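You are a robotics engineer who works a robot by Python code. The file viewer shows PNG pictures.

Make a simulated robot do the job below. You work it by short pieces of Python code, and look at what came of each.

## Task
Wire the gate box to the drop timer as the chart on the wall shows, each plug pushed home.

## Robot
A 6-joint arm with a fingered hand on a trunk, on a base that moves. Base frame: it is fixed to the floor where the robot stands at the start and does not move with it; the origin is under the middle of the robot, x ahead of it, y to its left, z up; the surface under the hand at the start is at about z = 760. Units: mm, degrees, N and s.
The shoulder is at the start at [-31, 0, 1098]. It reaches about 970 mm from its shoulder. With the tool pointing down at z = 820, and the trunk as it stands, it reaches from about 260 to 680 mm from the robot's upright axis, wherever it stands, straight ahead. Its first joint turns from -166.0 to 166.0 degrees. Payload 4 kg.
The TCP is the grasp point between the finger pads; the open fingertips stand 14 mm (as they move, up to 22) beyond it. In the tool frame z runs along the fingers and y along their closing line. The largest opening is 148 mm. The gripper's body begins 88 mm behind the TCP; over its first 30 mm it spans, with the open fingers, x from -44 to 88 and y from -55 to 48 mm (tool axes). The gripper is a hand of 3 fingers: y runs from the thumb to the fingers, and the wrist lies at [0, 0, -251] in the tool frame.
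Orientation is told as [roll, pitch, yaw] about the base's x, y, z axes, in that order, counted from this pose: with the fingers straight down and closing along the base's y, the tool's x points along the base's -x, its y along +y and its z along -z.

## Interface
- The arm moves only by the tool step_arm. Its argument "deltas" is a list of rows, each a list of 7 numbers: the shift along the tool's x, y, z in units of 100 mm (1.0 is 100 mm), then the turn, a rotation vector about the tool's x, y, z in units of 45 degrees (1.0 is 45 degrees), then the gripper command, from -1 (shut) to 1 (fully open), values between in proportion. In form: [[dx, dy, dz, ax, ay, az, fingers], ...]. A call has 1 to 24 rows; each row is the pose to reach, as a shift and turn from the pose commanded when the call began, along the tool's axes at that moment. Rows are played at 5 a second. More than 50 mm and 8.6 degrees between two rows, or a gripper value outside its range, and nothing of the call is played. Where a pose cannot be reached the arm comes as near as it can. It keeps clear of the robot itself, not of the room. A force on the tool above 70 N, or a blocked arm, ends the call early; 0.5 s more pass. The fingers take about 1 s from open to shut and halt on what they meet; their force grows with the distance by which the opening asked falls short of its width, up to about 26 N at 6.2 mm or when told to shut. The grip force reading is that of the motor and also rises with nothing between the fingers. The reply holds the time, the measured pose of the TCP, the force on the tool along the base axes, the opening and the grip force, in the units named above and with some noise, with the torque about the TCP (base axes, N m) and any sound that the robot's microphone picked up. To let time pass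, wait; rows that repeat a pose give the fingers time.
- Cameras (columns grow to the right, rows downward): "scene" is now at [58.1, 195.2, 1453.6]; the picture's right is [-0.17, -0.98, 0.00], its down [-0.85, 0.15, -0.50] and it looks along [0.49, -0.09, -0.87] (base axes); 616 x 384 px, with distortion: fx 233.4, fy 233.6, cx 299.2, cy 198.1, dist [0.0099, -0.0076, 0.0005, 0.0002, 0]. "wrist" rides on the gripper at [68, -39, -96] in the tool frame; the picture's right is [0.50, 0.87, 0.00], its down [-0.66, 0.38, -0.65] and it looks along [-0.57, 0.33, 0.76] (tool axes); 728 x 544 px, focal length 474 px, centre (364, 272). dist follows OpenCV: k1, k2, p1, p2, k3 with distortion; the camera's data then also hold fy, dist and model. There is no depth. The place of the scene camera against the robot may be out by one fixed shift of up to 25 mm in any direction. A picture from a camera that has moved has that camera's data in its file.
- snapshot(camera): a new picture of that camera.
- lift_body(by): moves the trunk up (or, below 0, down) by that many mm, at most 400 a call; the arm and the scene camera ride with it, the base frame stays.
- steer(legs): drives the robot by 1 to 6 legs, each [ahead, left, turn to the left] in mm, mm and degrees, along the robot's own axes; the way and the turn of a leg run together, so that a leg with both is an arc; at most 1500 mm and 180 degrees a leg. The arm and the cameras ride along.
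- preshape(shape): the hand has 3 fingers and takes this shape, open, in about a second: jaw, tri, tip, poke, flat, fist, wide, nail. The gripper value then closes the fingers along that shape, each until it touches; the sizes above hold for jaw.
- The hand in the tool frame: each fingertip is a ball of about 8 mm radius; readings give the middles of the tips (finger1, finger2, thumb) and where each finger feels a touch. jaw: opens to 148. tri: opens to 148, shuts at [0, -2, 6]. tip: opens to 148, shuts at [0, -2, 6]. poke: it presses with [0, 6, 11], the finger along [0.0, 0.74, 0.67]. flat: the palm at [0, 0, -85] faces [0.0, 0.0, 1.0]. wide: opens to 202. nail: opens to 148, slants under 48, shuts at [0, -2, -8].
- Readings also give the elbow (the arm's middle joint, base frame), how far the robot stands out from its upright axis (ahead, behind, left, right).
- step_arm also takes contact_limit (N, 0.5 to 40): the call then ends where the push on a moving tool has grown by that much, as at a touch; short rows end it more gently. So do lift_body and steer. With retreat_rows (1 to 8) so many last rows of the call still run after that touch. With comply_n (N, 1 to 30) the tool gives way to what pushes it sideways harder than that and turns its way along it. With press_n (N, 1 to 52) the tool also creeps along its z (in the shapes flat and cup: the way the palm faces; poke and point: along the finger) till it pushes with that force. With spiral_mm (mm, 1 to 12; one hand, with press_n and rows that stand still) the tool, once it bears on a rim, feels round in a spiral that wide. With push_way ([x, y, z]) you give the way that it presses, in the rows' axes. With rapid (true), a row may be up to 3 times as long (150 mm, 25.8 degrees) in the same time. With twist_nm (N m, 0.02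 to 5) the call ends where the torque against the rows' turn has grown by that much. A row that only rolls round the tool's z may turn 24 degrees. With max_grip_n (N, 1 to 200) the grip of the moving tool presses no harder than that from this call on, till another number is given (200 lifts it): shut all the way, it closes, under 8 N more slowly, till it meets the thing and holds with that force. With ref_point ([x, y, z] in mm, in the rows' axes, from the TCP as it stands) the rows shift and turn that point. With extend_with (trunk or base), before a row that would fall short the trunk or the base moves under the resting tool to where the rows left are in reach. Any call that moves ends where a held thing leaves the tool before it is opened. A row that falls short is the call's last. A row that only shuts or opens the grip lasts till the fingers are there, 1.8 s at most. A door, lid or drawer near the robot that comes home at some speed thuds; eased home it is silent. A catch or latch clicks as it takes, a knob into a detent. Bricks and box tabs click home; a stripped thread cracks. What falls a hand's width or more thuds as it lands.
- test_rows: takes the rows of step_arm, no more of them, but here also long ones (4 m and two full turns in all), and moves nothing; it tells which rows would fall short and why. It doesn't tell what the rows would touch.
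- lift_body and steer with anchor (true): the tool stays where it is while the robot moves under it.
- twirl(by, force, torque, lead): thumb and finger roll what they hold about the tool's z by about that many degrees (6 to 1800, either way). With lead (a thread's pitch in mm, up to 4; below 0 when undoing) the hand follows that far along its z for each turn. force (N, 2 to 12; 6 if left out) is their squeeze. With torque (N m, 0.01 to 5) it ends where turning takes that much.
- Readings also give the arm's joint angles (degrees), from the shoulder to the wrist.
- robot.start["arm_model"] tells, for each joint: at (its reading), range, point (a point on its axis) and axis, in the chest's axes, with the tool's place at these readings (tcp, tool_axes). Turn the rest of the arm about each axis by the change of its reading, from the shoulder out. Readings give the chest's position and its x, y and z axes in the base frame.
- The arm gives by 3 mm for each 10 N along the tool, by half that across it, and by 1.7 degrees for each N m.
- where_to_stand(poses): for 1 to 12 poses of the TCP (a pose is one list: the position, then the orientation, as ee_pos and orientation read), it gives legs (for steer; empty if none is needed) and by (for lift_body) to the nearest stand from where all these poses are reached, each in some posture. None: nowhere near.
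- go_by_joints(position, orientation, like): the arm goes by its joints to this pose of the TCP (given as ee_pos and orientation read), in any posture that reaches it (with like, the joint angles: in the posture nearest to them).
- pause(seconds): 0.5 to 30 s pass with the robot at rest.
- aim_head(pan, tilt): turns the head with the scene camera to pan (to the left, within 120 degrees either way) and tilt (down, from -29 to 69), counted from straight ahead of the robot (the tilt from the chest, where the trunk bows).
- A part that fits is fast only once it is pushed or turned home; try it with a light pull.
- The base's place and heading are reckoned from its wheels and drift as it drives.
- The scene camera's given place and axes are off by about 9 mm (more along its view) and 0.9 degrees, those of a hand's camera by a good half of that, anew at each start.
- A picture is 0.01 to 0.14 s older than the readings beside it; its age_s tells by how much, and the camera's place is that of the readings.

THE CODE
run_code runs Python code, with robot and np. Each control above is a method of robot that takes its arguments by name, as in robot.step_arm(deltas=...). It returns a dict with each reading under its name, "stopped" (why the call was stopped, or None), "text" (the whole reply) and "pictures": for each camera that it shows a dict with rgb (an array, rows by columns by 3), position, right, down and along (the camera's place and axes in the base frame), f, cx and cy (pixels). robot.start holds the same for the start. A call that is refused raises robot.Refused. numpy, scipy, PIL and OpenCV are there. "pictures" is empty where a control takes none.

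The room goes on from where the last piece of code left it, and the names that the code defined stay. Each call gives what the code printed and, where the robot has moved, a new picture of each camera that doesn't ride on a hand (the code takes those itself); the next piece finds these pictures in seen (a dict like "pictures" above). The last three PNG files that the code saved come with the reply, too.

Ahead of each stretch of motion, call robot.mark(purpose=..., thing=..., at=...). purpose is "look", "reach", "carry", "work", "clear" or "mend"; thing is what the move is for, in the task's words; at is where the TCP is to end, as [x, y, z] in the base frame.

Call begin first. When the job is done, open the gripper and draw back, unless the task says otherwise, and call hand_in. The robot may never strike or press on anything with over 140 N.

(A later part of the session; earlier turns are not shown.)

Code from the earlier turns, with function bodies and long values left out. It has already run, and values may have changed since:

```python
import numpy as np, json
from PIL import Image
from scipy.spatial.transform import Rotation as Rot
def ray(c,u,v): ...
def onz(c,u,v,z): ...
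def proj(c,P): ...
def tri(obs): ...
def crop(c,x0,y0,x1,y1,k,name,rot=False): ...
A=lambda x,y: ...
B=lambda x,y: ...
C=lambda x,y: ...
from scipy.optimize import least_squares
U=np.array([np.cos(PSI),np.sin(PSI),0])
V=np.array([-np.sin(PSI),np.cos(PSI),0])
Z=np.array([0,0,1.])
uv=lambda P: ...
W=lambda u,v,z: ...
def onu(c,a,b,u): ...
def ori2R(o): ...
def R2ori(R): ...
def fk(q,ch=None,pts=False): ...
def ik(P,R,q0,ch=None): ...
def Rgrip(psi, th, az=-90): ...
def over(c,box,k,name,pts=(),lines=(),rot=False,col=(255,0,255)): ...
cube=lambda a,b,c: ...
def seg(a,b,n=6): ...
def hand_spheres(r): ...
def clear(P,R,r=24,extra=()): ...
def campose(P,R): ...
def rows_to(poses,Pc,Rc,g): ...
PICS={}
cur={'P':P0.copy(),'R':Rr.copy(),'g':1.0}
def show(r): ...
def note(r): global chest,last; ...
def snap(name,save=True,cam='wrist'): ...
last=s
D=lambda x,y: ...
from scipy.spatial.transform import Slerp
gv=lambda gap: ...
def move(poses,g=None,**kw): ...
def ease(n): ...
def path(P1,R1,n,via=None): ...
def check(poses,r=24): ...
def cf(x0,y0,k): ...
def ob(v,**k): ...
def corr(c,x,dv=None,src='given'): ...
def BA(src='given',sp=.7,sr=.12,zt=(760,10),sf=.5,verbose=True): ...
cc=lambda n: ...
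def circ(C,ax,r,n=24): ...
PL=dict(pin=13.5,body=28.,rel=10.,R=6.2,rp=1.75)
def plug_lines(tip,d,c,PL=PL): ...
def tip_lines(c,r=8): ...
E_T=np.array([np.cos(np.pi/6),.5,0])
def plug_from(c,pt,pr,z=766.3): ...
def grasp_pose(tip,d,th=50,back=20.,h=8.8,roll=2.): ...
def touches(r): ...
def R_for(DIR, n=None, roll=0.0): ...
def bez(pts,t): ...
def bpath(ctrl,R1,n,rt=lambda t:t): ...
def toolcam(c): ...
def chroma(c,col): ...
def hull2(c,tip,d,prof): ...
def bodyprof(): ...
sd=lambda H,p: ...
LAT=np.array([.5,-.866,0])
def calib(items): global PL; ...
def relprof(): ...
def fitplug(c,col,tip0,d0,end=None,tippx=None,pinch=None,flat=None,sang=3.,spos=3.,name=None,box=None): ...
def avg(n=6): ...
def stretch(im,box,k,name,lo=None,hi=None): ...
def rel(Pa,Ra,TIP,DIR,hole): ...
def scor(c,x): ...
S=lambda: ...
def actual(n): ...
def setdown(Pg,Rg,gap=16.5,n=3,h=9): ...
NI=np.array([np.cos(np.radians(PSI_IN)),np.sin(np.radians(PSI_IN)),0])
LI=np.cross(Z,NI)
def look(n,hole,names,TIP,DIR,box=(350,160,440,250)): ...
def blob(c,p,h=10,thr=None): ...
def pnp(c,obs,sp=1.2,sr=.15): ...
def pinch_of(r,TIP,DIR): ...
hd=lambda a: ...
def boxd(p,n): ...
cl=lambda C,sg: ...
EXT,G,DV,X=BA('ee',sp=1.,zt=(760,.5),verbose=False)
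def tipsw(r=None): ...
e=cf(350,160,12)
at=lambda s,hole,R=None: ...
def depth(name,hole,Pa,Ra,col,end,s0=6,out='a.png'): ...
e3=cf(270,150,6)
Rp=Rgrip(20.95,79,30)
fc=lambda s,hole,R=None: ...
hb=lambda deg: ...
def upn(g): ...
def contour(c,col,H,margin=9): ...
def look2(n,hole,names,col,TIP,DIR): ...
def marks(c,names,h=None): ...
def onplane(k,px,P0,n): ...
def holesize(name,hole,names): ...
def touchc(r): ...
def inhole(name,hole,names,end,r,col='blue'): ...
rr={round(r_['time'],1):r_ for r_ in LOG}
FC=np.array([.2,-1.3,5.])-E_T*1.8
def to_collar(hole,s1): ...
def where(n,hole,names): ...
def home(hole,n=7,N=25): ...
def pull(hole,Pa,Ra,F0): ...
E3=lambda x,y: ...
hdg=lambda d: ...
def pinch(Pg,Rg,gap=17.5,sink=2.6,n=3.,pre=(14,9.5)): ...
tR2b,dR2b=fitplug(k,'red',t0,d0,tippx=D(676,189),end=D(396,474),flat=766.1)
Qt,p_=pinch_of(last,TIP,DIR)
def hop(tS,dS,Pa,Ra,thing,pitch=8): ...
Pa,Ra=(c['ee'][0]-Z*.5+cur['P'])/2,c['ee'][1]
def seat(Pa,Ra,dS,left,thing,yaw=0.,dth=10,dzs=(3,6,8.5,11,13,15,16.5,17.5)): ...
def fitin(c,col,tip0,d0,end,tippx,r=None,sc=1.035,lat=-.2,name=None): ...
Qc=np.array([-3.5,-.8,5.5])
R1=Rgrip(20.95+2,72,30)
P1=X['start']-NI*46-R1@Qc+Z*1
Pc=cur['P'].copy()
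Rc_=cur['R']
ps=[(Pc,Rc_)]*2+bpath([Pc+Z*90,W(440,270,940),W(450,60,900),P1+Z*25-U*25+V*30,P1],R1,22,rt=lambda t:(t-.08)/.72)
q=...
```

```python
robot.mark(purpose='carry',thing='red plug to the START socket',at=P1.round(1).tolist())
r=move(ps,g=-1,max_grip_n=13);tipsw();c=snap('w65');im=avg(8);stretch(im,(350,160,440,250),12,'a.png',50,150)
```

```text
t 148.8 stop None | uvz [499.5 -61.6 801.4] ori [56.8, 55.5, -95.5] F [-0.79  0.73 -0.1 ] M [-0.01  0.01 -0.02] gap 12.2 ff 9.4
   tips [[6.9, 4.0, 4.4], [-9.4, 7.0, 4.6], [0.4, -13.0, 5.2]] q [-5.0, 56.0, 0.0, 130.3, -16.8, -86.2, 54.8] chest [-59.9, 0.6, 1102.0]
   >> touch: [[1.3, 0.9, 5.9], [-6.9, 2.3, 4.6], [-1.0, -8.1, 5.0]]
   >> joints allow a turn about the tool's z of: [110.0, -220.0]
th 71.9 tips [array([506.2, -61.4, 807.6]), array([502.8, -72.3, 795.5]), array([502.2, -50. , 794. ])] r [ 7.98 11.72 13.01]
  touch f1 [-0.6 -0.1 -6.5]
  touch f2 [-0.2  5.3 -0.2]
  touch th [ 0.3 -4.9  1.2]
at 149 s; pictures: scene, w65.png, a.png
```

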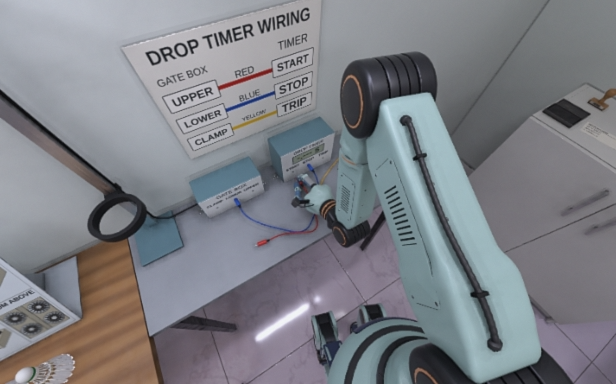

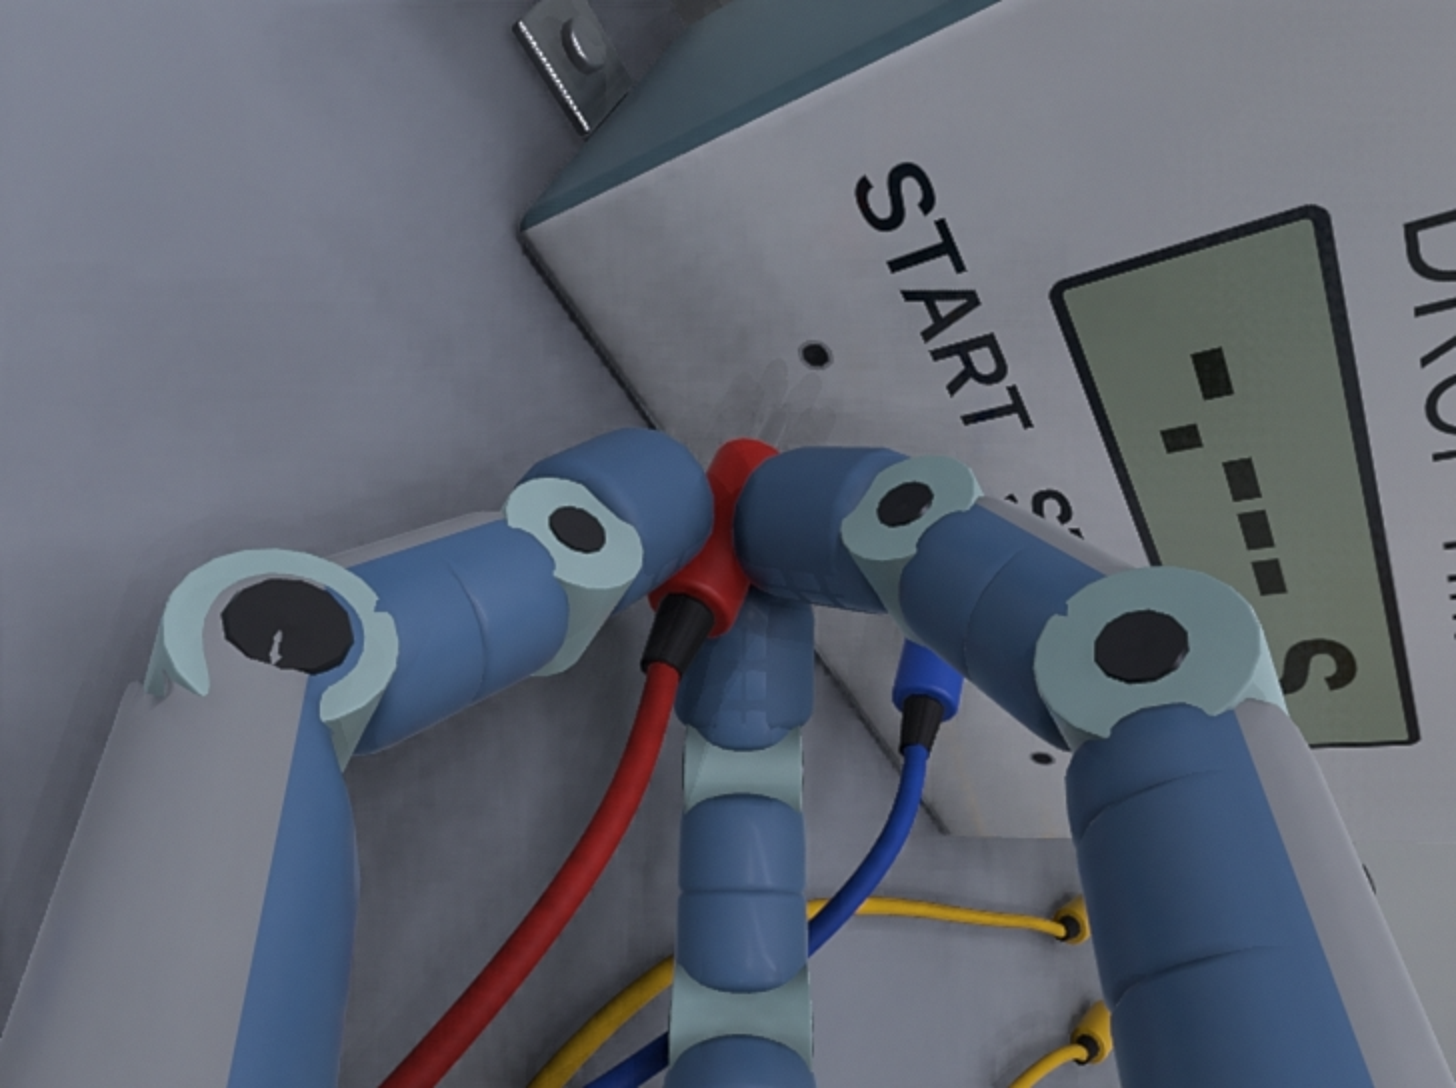

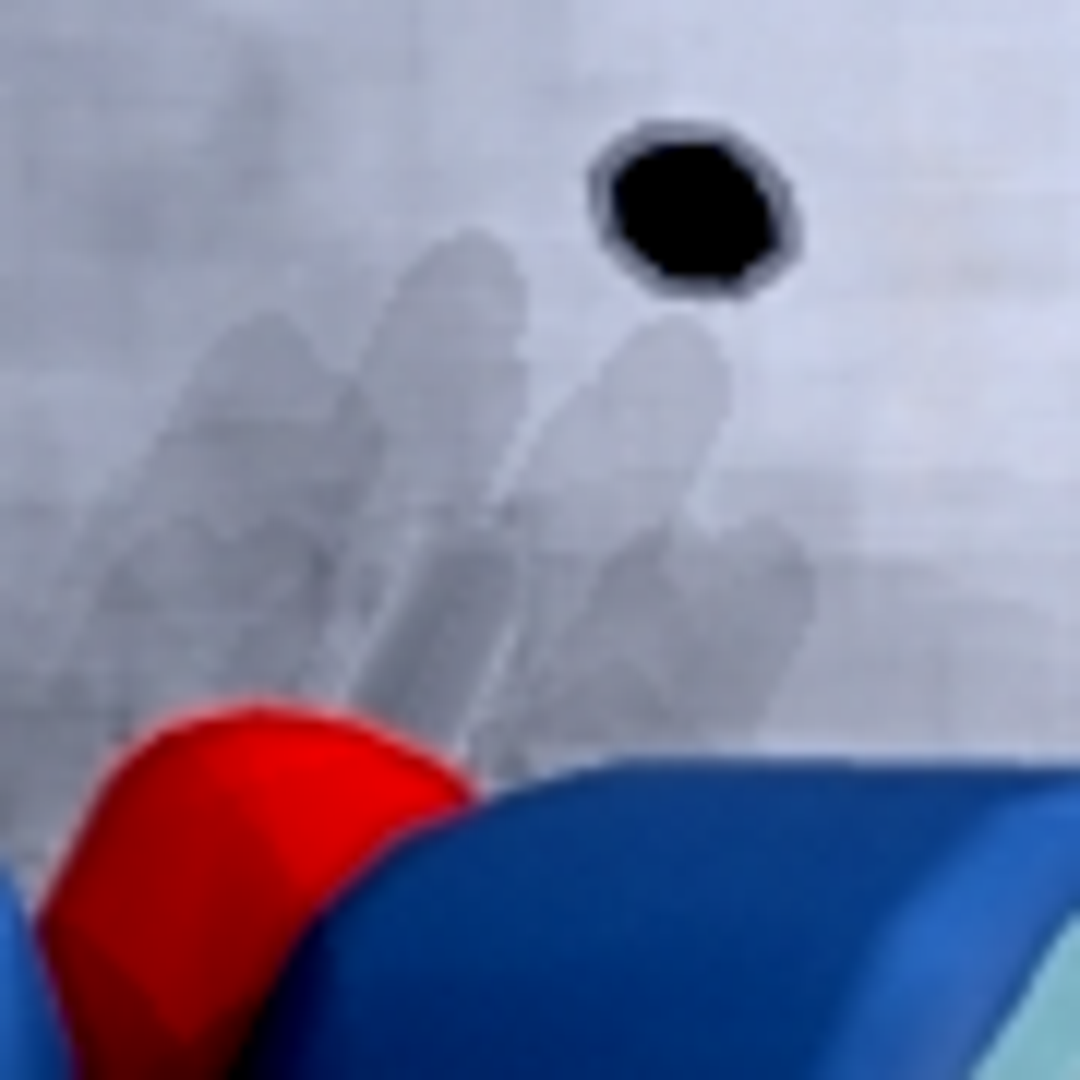

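```python
c=PICS['w65'];c['rgb']=np.clip(im,0,255).astype(np.uint8)
Pa,Ra=pnp(c,marks(c,['start','dash1','dot','dash2','dash3','dash4']))
d0=np.array([.28,.19,.94]);d0/=np.linalg.norm(d0)
TIP,DIR=fitin(c,'red',np.array([5.5,3.5,34.5]),d0,D(661,667),e(472,535),name='a.png');rel(Pa,Ra,TIP,DIR,'start')
Ri=R_for(DIR,upn(0));print('th',np.degrees(np.arccos(-Ri[2,2])))
```

```text
pnp ['start', 'dash1', 'dot', 'dash2', 'dash3', 'dash4'] dx [-0.96 -0.92 -0.6   0.04  0.02  0.02] res px 0.19
fit n 121 rms 0.56 mean 0.08 dx [ 3.16 -2.4  -1.46 -1.46 -2.92]
scale 1.053 LAT 0.12 E -1.69 pinch 35.9 TIP [ 3.64  4.38 39.75] DIR [0.23 0.22 0.95] tc [-3.23 -2.46  5.17]
tip-hole (along,left,up) [-13.88  -0.16  -2.72] yaw -2.3 pitch -0.1
th 72.09590549193588
at 149 s; pictures: a.png
```

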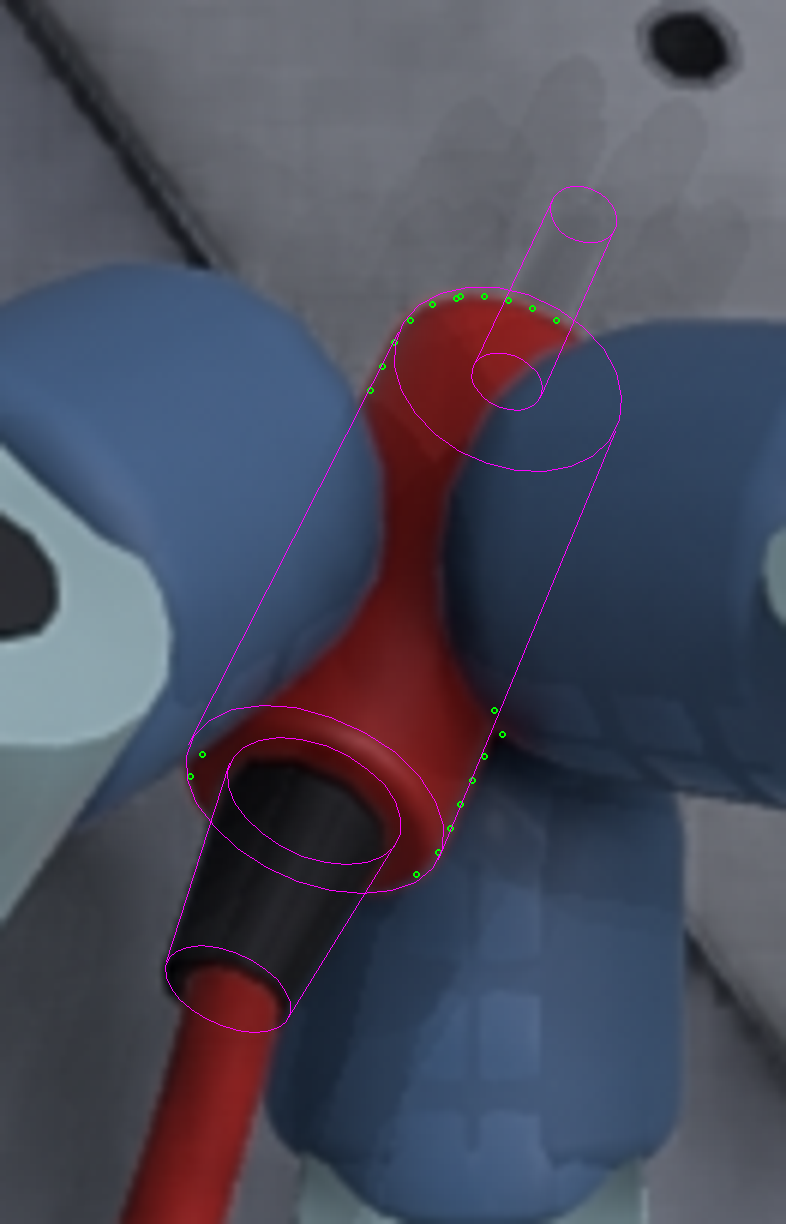

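```python
PL['R']=5.8
TIP,DIR=fitin(c,'red',np.array([5.5,3.5,34.5]),d0,D(661,667),e(472,535),sc=1.03,lat=-.44);rel(Pa,Ra,TIP,DIR,'start')
Ri=R_for(DIR,upn(0));print('th',np.degrees(np.arccos(-Ri[2,2])))
cur.update(P=Pa,R=Ra)
robot.mark(purpose='carry',thing='red plug into the START socket',at=at(6,'start').round(1).tolist())
r=move(path(at(-2.5,'start')+Z*.2,Ri,4),max_grip_n=10);tipsw()
Pa,Ra=look2('w66','start',['dash1','dot','dash2','dash3','dash4'],'red',TIP,DIR)
```

```text
fit n 120 rms 0.52 mean 0.06 dx [ 1.81 -1.7   0.22 -1.38 -1.8 ]
scale 1.039 LAT -0.27 E -2.12 pinch 35.8 TIP [ 3.75  4.41 39.7 ] DIR [0.25 0.22 0.94] tc [-3.23 -2.46  5.17]
tip-hole (along,left,up) [-13.89  -0.14  -2.59] yaw -1.6 pitch 0.8
th 71.15220590618478
t 149.9 stop None | uvz [511.89 -61.96 805.  ] ori [55.0, 55.6, -95.5] F [-0.32  0.01  0.3 ] M [ 0.02 -0.01 -0.06] gap 10.6 ff 7.2
   tips [[6.9, 4.0, 4.4], [-9.4, 7.0, 4.6], [0.0, -13.2, 6.1]] q [-4.3, 54.6, 0.0, 128.7, -19.0, -82.3, 55.9] chest [-60.0, 0.6, 1102.0]
   >> touch: [[2.3, 1.3, 6.1], [-6.6, 2.1, 5.0], [-0.9, -8.6, 5.3]]
   >> joints allow a turn about the tool's z of: [110.0, -220.0]
th 71.1 tips [array([518.6, -61.7, 811.1]), array([515.4, -72.5, 799. ]), array([514.9, -50.2, 796.9])] r [ 7.98 11.72 13.2 ]
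  touch f1 [-0.1  0.1 -5.6]
  touch f2 [ 0.   5.7 -0.1]
  touch th [-0.  -4.5  1.6]
pnp ['dash1', 'dot', 'dash2', 'dash3', 'dash4'] dx [-0.45 -1.7  -0.91  0.74  0.27 -0.18] res px 3.28
tip-hole (along,left,up) [-1.42 -0.35  0.12] yaw -0.4 pitch -0.0
at 150 s; pictures: scene, a.png, c.png
```

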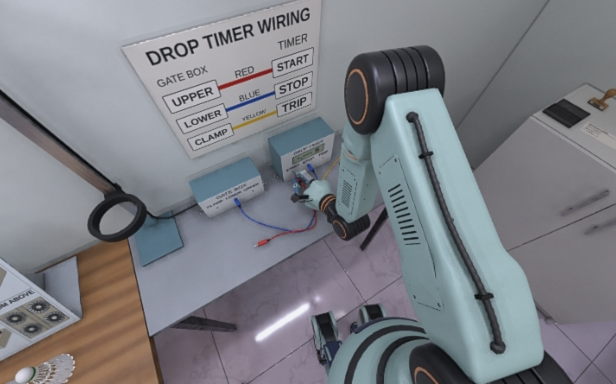

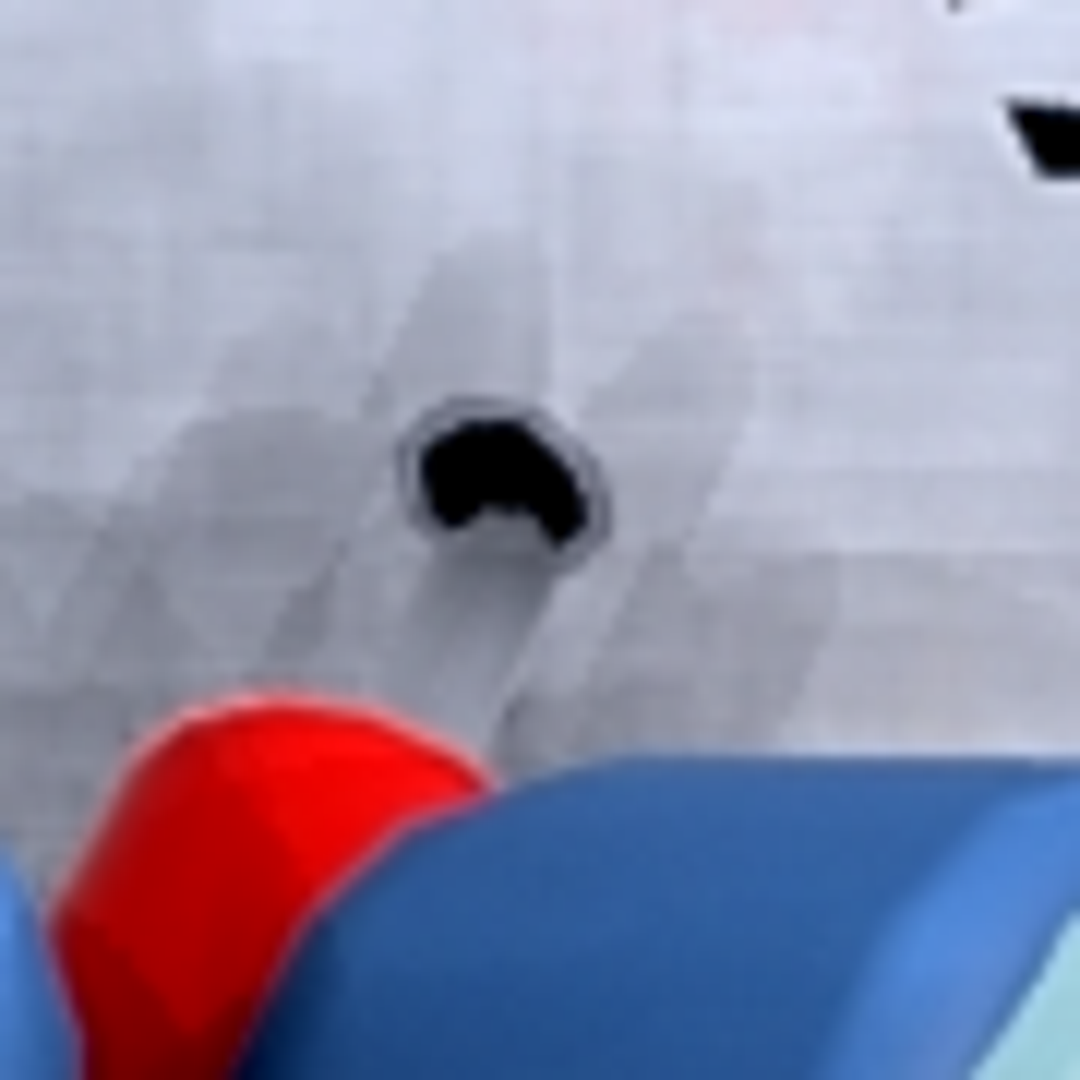

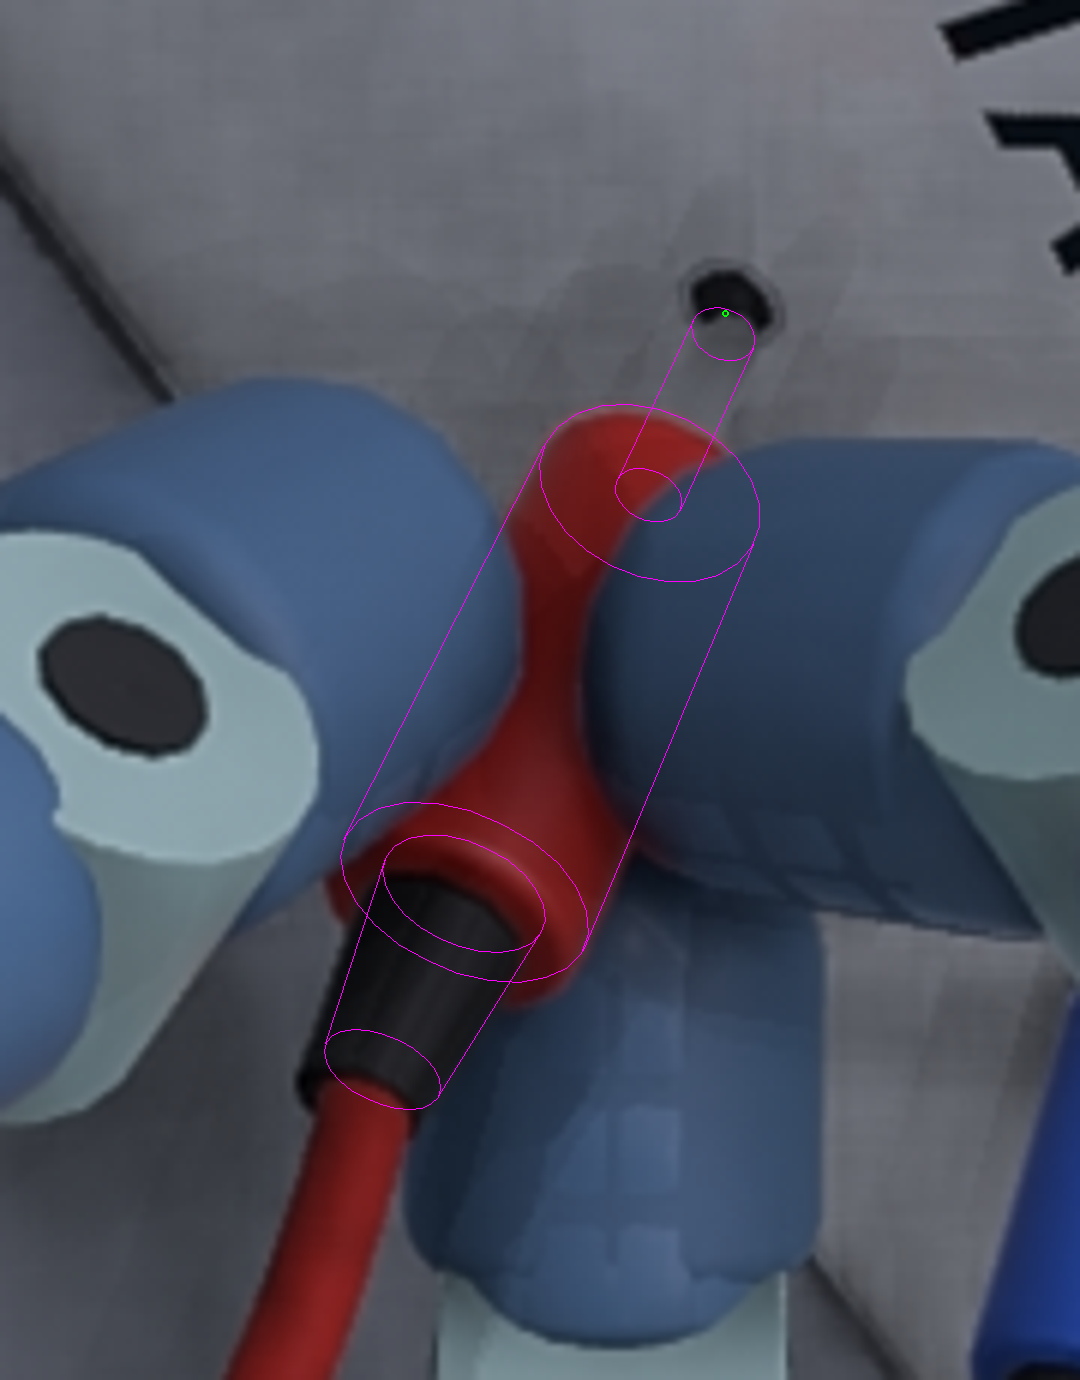

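```python
c=PICS['w66'];Pa,Ra=pnp(c,marks(c,['dash1','dot','dash2']));rel(Pa,Ra,TIP,DIR,'start')
def start_in(hole,Pa,Ra,dl=0,dz=0,N=7,n=7,grip=13):
    cur.update(P=Pa,R=Ra)
    robot.mark(purpose='work',thing='start the plug in '+hole.upper(),at=(Pa+NI*8).round(1).tolist())
    r=move([(Pa+LI*dl+Z*dz,Ra)]*n,press_n=N,push_way=(Ra.T@NI).tolist(),max_grip_n=grip);tipsw();print('F along',np.array(r['contact_force'])@NI);return r
r=start_in('start',Pa,Ra,dz=-.2)
Pa,Ra=look2('w67','start',['dash1','dot'],'red',TIP,DIR)
```

```text
pnp ['dash1', 'dot', 'dash2'] dx [-0.75 -2.13 -1.02  0.03  0.01 -0.03] res px 0.16
tip-hole (along,left,up) [-1.85 -0.64 -0.  ] yaw -0.2 pitch -0.0
t 151.8 stop None | uvz [519.81 -62.54 804.9 ] ori [54.9, 55.6, -95.6] F [-3.19  0.05  1.8 ] M [ 0.    0.01 -0.05] gap 10.9 ff 12.3
   tips [[6.6, 4.3, 3.3], [-9.4, 7.0, 4.6], [0.1, -12.8, 5.2]] q [-4.8, 54.4, 0.0, 127.4, -18.6, -80.9, 56.4] chest [-60.1, 0.5, 1101.9]
   >> mean force: [-2.47, -1.04, -0.12]
   >> touch: [[1.5, 0.6, 5.2], [-7.0, 1.4, 5.0], [-1.4, -8.0, 5.1]]
   >> joints allow a turn about the tool's z of: [110.0, -230.0]
th 71.0 tips [array([525.5, -62.7, 811.3]), array([523.3, -73. , 798.9]), array([522. , -51.2, 797.4])] r [ 7.88 11.72 12.8 ]
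  touch f1 [-0.3  0.7 -6.5]
  touch f2 [-0.2  6.1 -0.7]
  touch th [ 0.5 -4.9  1. ]
F along -3.1949868396637875
pnp ['dash1', 'dot'] dx [-0.55 -0.99 -0.88  0.    0.   -0.02] res px 0.09
tip-hole (along,left,up) [ 6.66 -0.22 -0.  ] yaw -0.2 pitch -0.1
at 152 s; pictures: scene, a.png, c.png
```

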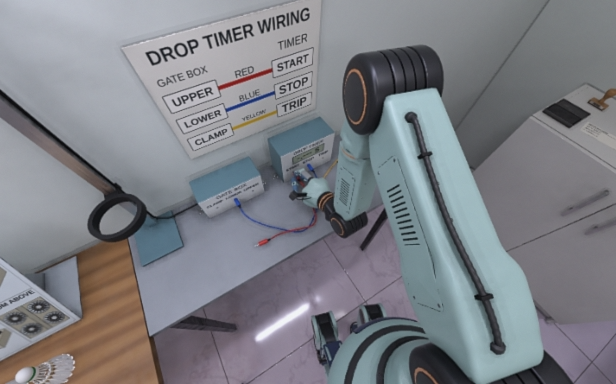

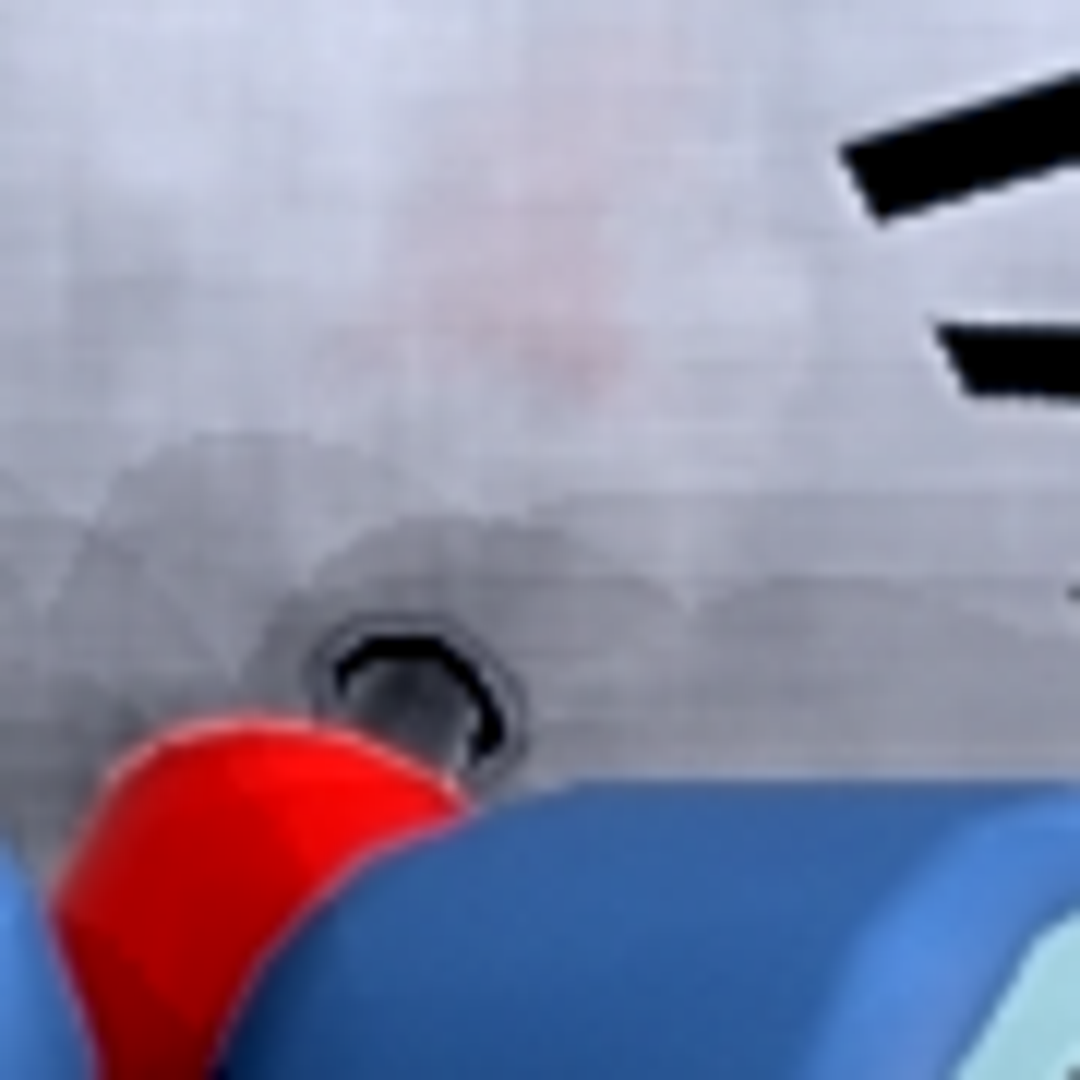

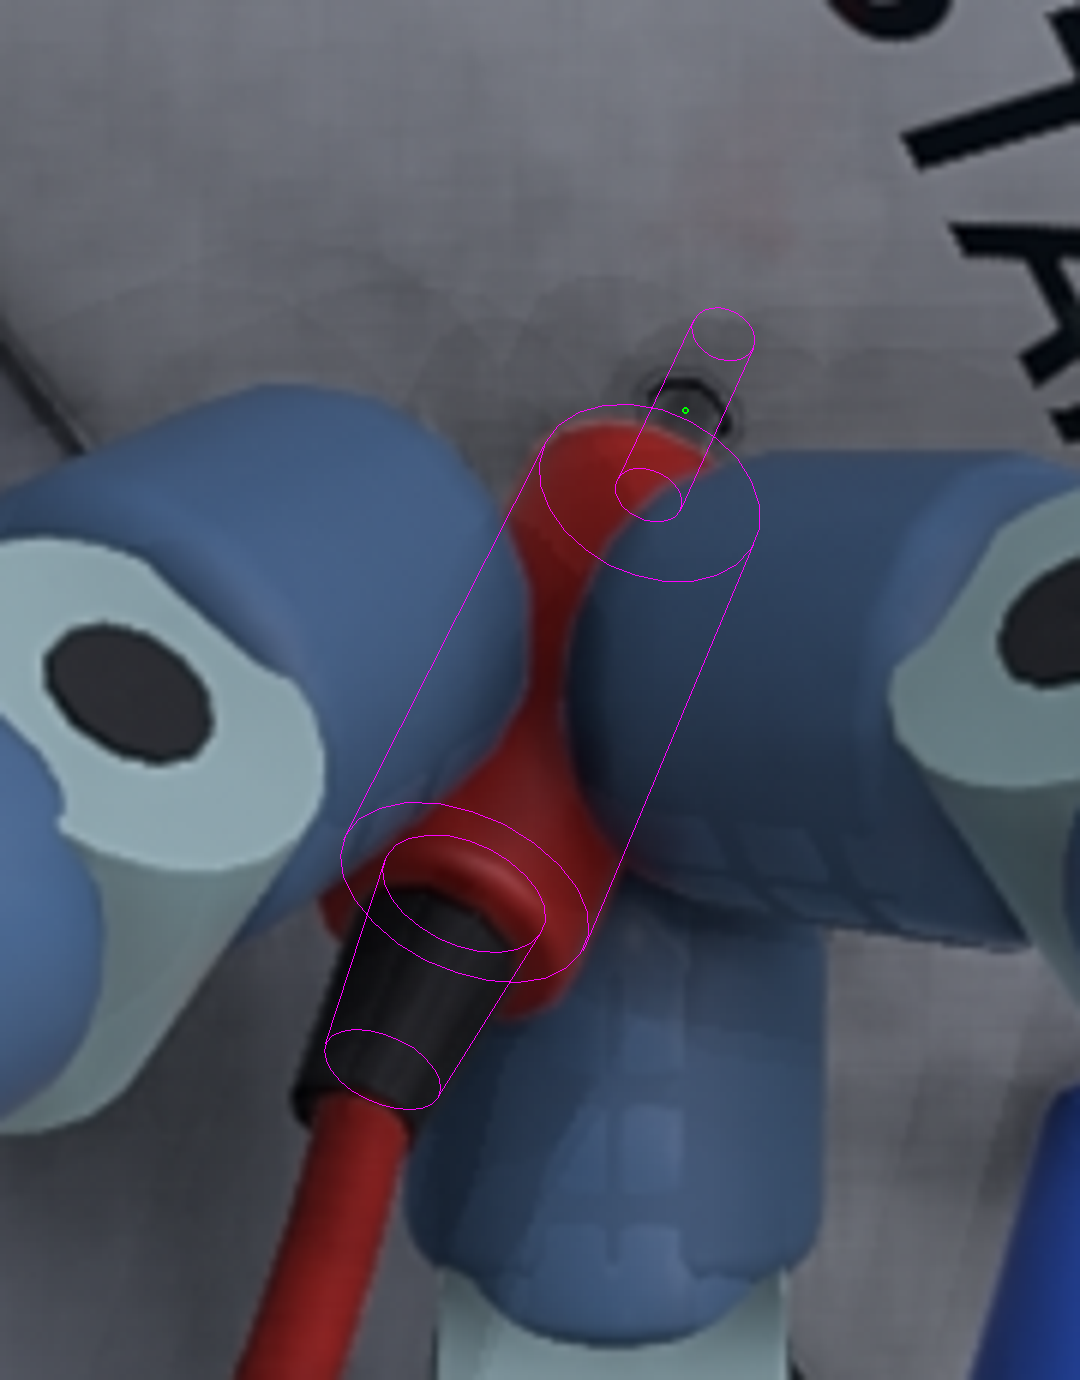

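```python
def to_collar(hole,s1,adv=0):
    Pc,Rc_=cur['P'].copy(),cur['R'];P1=fc(s1,hole);sl=Slerp([0,1],Rot.from_matrix([Rc_,Rp]))
    if adv:
        r=move([(Pc+NI*adv*.6,Rc_),(Pc+NI*adv,Rc_)]);print('F along',np.array(r['contact_force'])@NI);Pc=cur['P'].copy()
    ps=[(Pc-NI*2,Rc_)]+[(Pc-NI*2+(P1-Pc+NI*2)*t,sl(min(1,t*1.3)).as_matrix()) for t in(.12,.45,.8,1)]
    robot.mark(purpose='reach',thing='collar of the plug in '+hole.upper()+', to push it home',at=P1.round(1).tolist())
    r=move(ps+[(P1,Rp)]*2,g=[gv(20)]*4+[gv(16),-1,-1],max_grip_n=9);tipsw();print('F along',np.array(r['contact_force'])@NI);return r
cur.update(P=Pa+NI*1.5,R=Ra);q=Pa+Ra@FC-X['start'];print(q@NI,q@LI,q[2])
r=to_collar('start',-43,adv=2.5);Pa,Ra=where('w68','start',['dash1','dot','dash2'])
```

```text
-28.7853264831339 0.8653770711869857 3.996348854178791
t 152.6 stop None | uvz [522.17 -62.26 805.  ] ori [54.9, 55.6, -95.6] F [-4.04 -0.48  0.8 ] M [-0.06  0.02 -0.01] gap 10.9 ff 13.0
   tips [[6.6, 4.3, 3.3], [-9.4, 7.0, 4.6], [0.1, -12.8, 5.2]] q [-4.9, 54.4, 0.0, 127.2, -18.5, -80.6, 56.5] chest [-60.3, 0.4, 1101.9]
   >> touch: [[2.5, 1.0, 6.3], [-6.6, 1.5, 4.1], [-1.2, -7.7, 5.3]]
   >> joints allow a turn about the tool's z of: [110.0, -230.0]
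F along -4.041365011732125
t 155.1 stop None | uvz [504.39 -62.83 800.5 ] ori [68.6, 58.6, -87.2] F [-2.49  0.21  1.4 ] M [ 0.03 -0.04  0.01] gap 3.6 ff 6.7
   tips [[9.2, 4.6, 5.2], [-7.1, 4.9, 6.3], [0.2, -10.2, 6.3]] q [-5.7, 61.5, 0.0, 127.3, -15.3, -95.7, 54.9] chest [-60.1, 0.6, 1102.0]
   >> mean force: [-1.35, -0.25, 0.42]
   >> touch: [[6.5, 4.1, 9.7], [-1.4, 1.2, 5.7], [1.7, -3.6, 6.1]]
   >> joints allow a turn about the tool's z of: [110.0, -220.0]
th 79.0 tips [array([511.4, -62.2, 809.6]), array([509.9, -70.6, 795.6]), array([509.6, -53.8, 794.5])] r [10.29  8.63 10.2 ]
  touch f1 [ 3.9 -0.9 -3.4]
  touch f2 [-0.   6.   3.2]
  touch th [ 0.7 -5.   4.5]
F along -2.4916299118268843
pnp ['dash1', 'dot', 'dash2'] dx [-0.55 -1.14 -1.78  0.03  0.03 -0.02] res px 0.13
finger centre -43.7 0.2 -0.7
at 155 s; pictures: scene, w68.png
```

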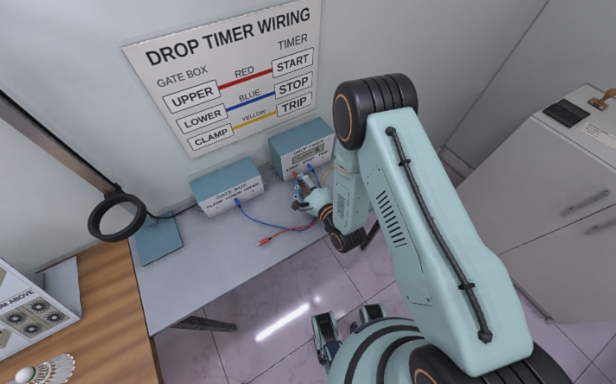

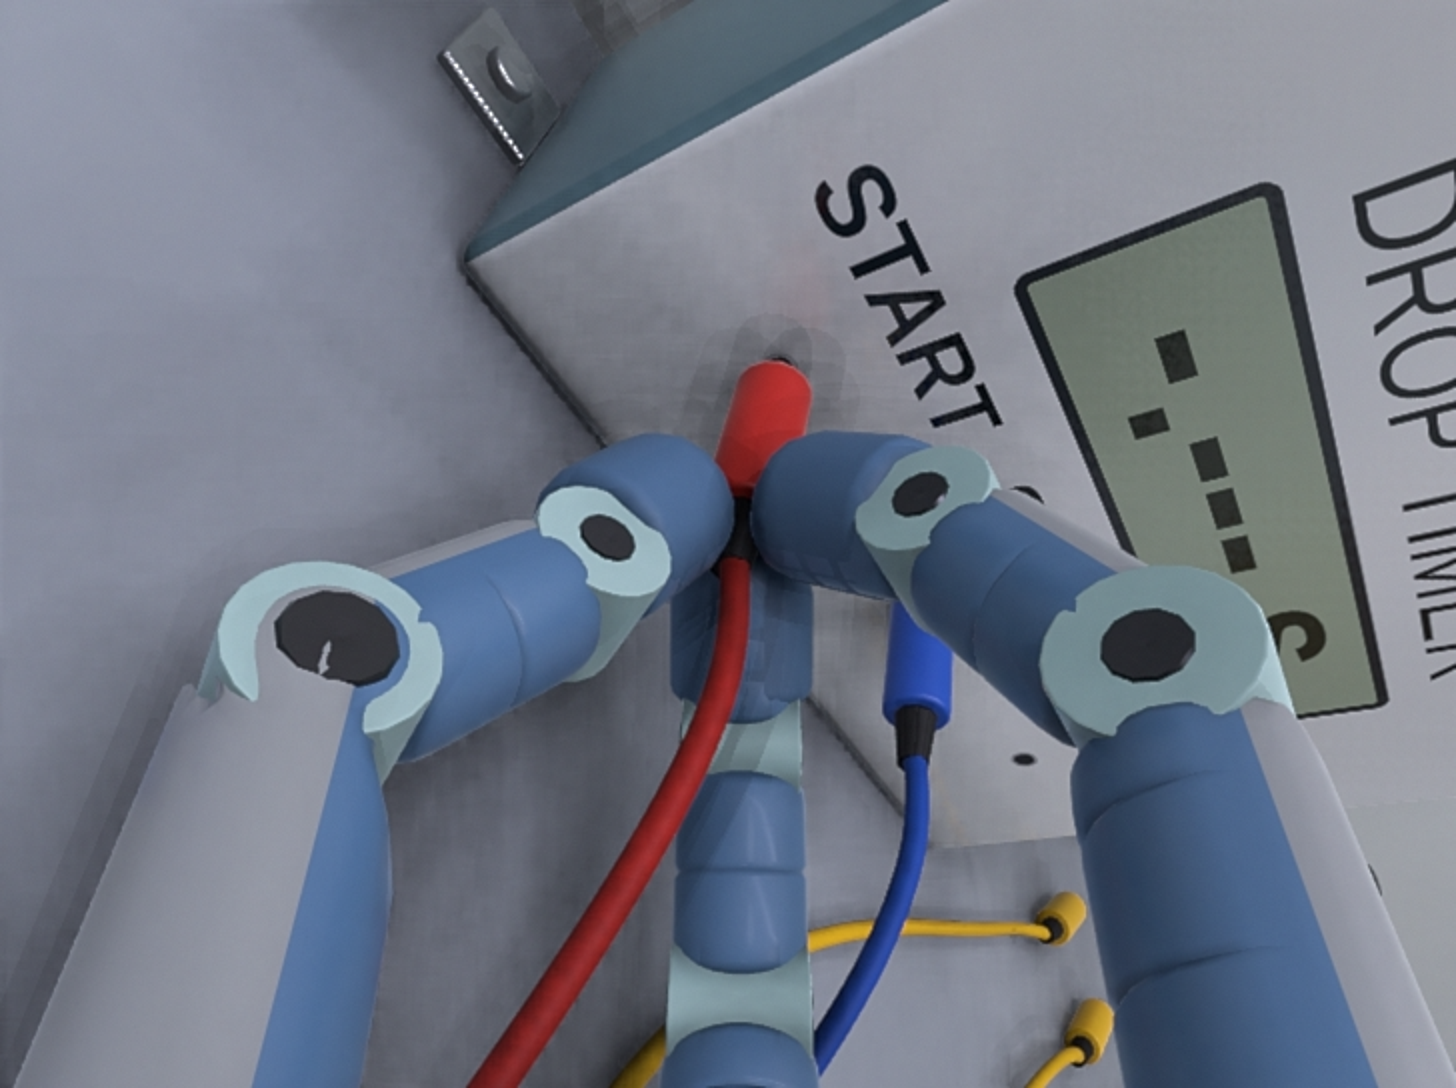

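```python
r=home('start');heard=r.get('heard');F0=np.array(r['contact_force'])@NI
Pa,Ra=where('w69','start',['dash1','dot','dash2'])
if heard:
    r=pull('start',Pa,Ra,F0);Pa,Ra=where('w70','start',['dash1','dot','dash2'])
s=snap('s70',save=False,cam='scene');Image.fromarray(s['rgb'][150:290,190:400]).resize((1680,1120),Image.BICUBIC).save('a.png')
```

```text
t 156.6 stop None | uvz [513.17 -62.56 801.1 ] ori [68.6, 58.6, -87.1] F [-24.91   0.13   5.1 ] M [-0.01 -0.18  0.02] gap 5.1 ff 10.8
   tips [[8.3, 5.2, 3.5], [-7.1, 4.0, 3.9], [0.2, -10.2, 6.3]] q [-6.1, 61.1, 0.0, 125.9, -14.8, -94.1, 55.4] chest [-62.5, -1.8, 1103.1]
   >> mean force: [-14.65, -5.23, 4.02]
   >> touch: [[6.1, 3.3, 11.3], [-3.3, 0.6, 6.0], [-0.1, -4.4, 6.2]]
   >> joints allow a turn about the tool's z of: [110.0, -220.0]
   >> heard: snap
th 79.0 tips [array([518.5, -62.9, 810. ]), array([516.2, -69.5, 796.2]), array([518.4, -53.6, 795.1])] r [ 9.79  8.15 10.2 ]
  touch f1 [ 7.1  0.6 -4.3]
  touch f2 [2.3 4.8 1.2]
  touch th [ 0.4 -5.2  2.6]
F along -24.90616975310392 | heard snap
pnp ['dash1', 'dot', 'dash2'] dx [-0.98 -1.37 -0.68  0.03  0.   -0.04] res px 0.17
finger centre -35.4 0.4 1.0
t 157.6 stop None | uvz [509.68 -64.11 800.8 ] ori [69.1, 58.6, -86.8] F [ 7.04 -0.35  1.8 ] M [ 0.02 -0.07 -0.01] gap 4.2 ff 10.6
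   tips [[8.2, 5.8, 4.9], [-5.8, 5.0, 5.4], [-0.1, -9.0, 5.6]] q [-5.9, 61.4, 0.0, 126.6, -15.0, -95.3, 55.1] chest [-59.3, 0.5, 1103.1]
   >> touch: [[8.4, 2.9, 13.4], [-2.1, 1.0, 5.1], [0.8, -3.4, 5.7]]
   >> joints allow a turn about the tool's z of: [110.0, -220.0]
F along 7.043698643533955
pnp ['dash1', 'dot', 'dash2'] dx [-0.4   0.53 -1.47  0.01  0.02 -0.01] res px 0.2
finger centre -37.7 0.4 -0.1
at 158 s; pictures: scene, w69.png, w70.png, a.png
```

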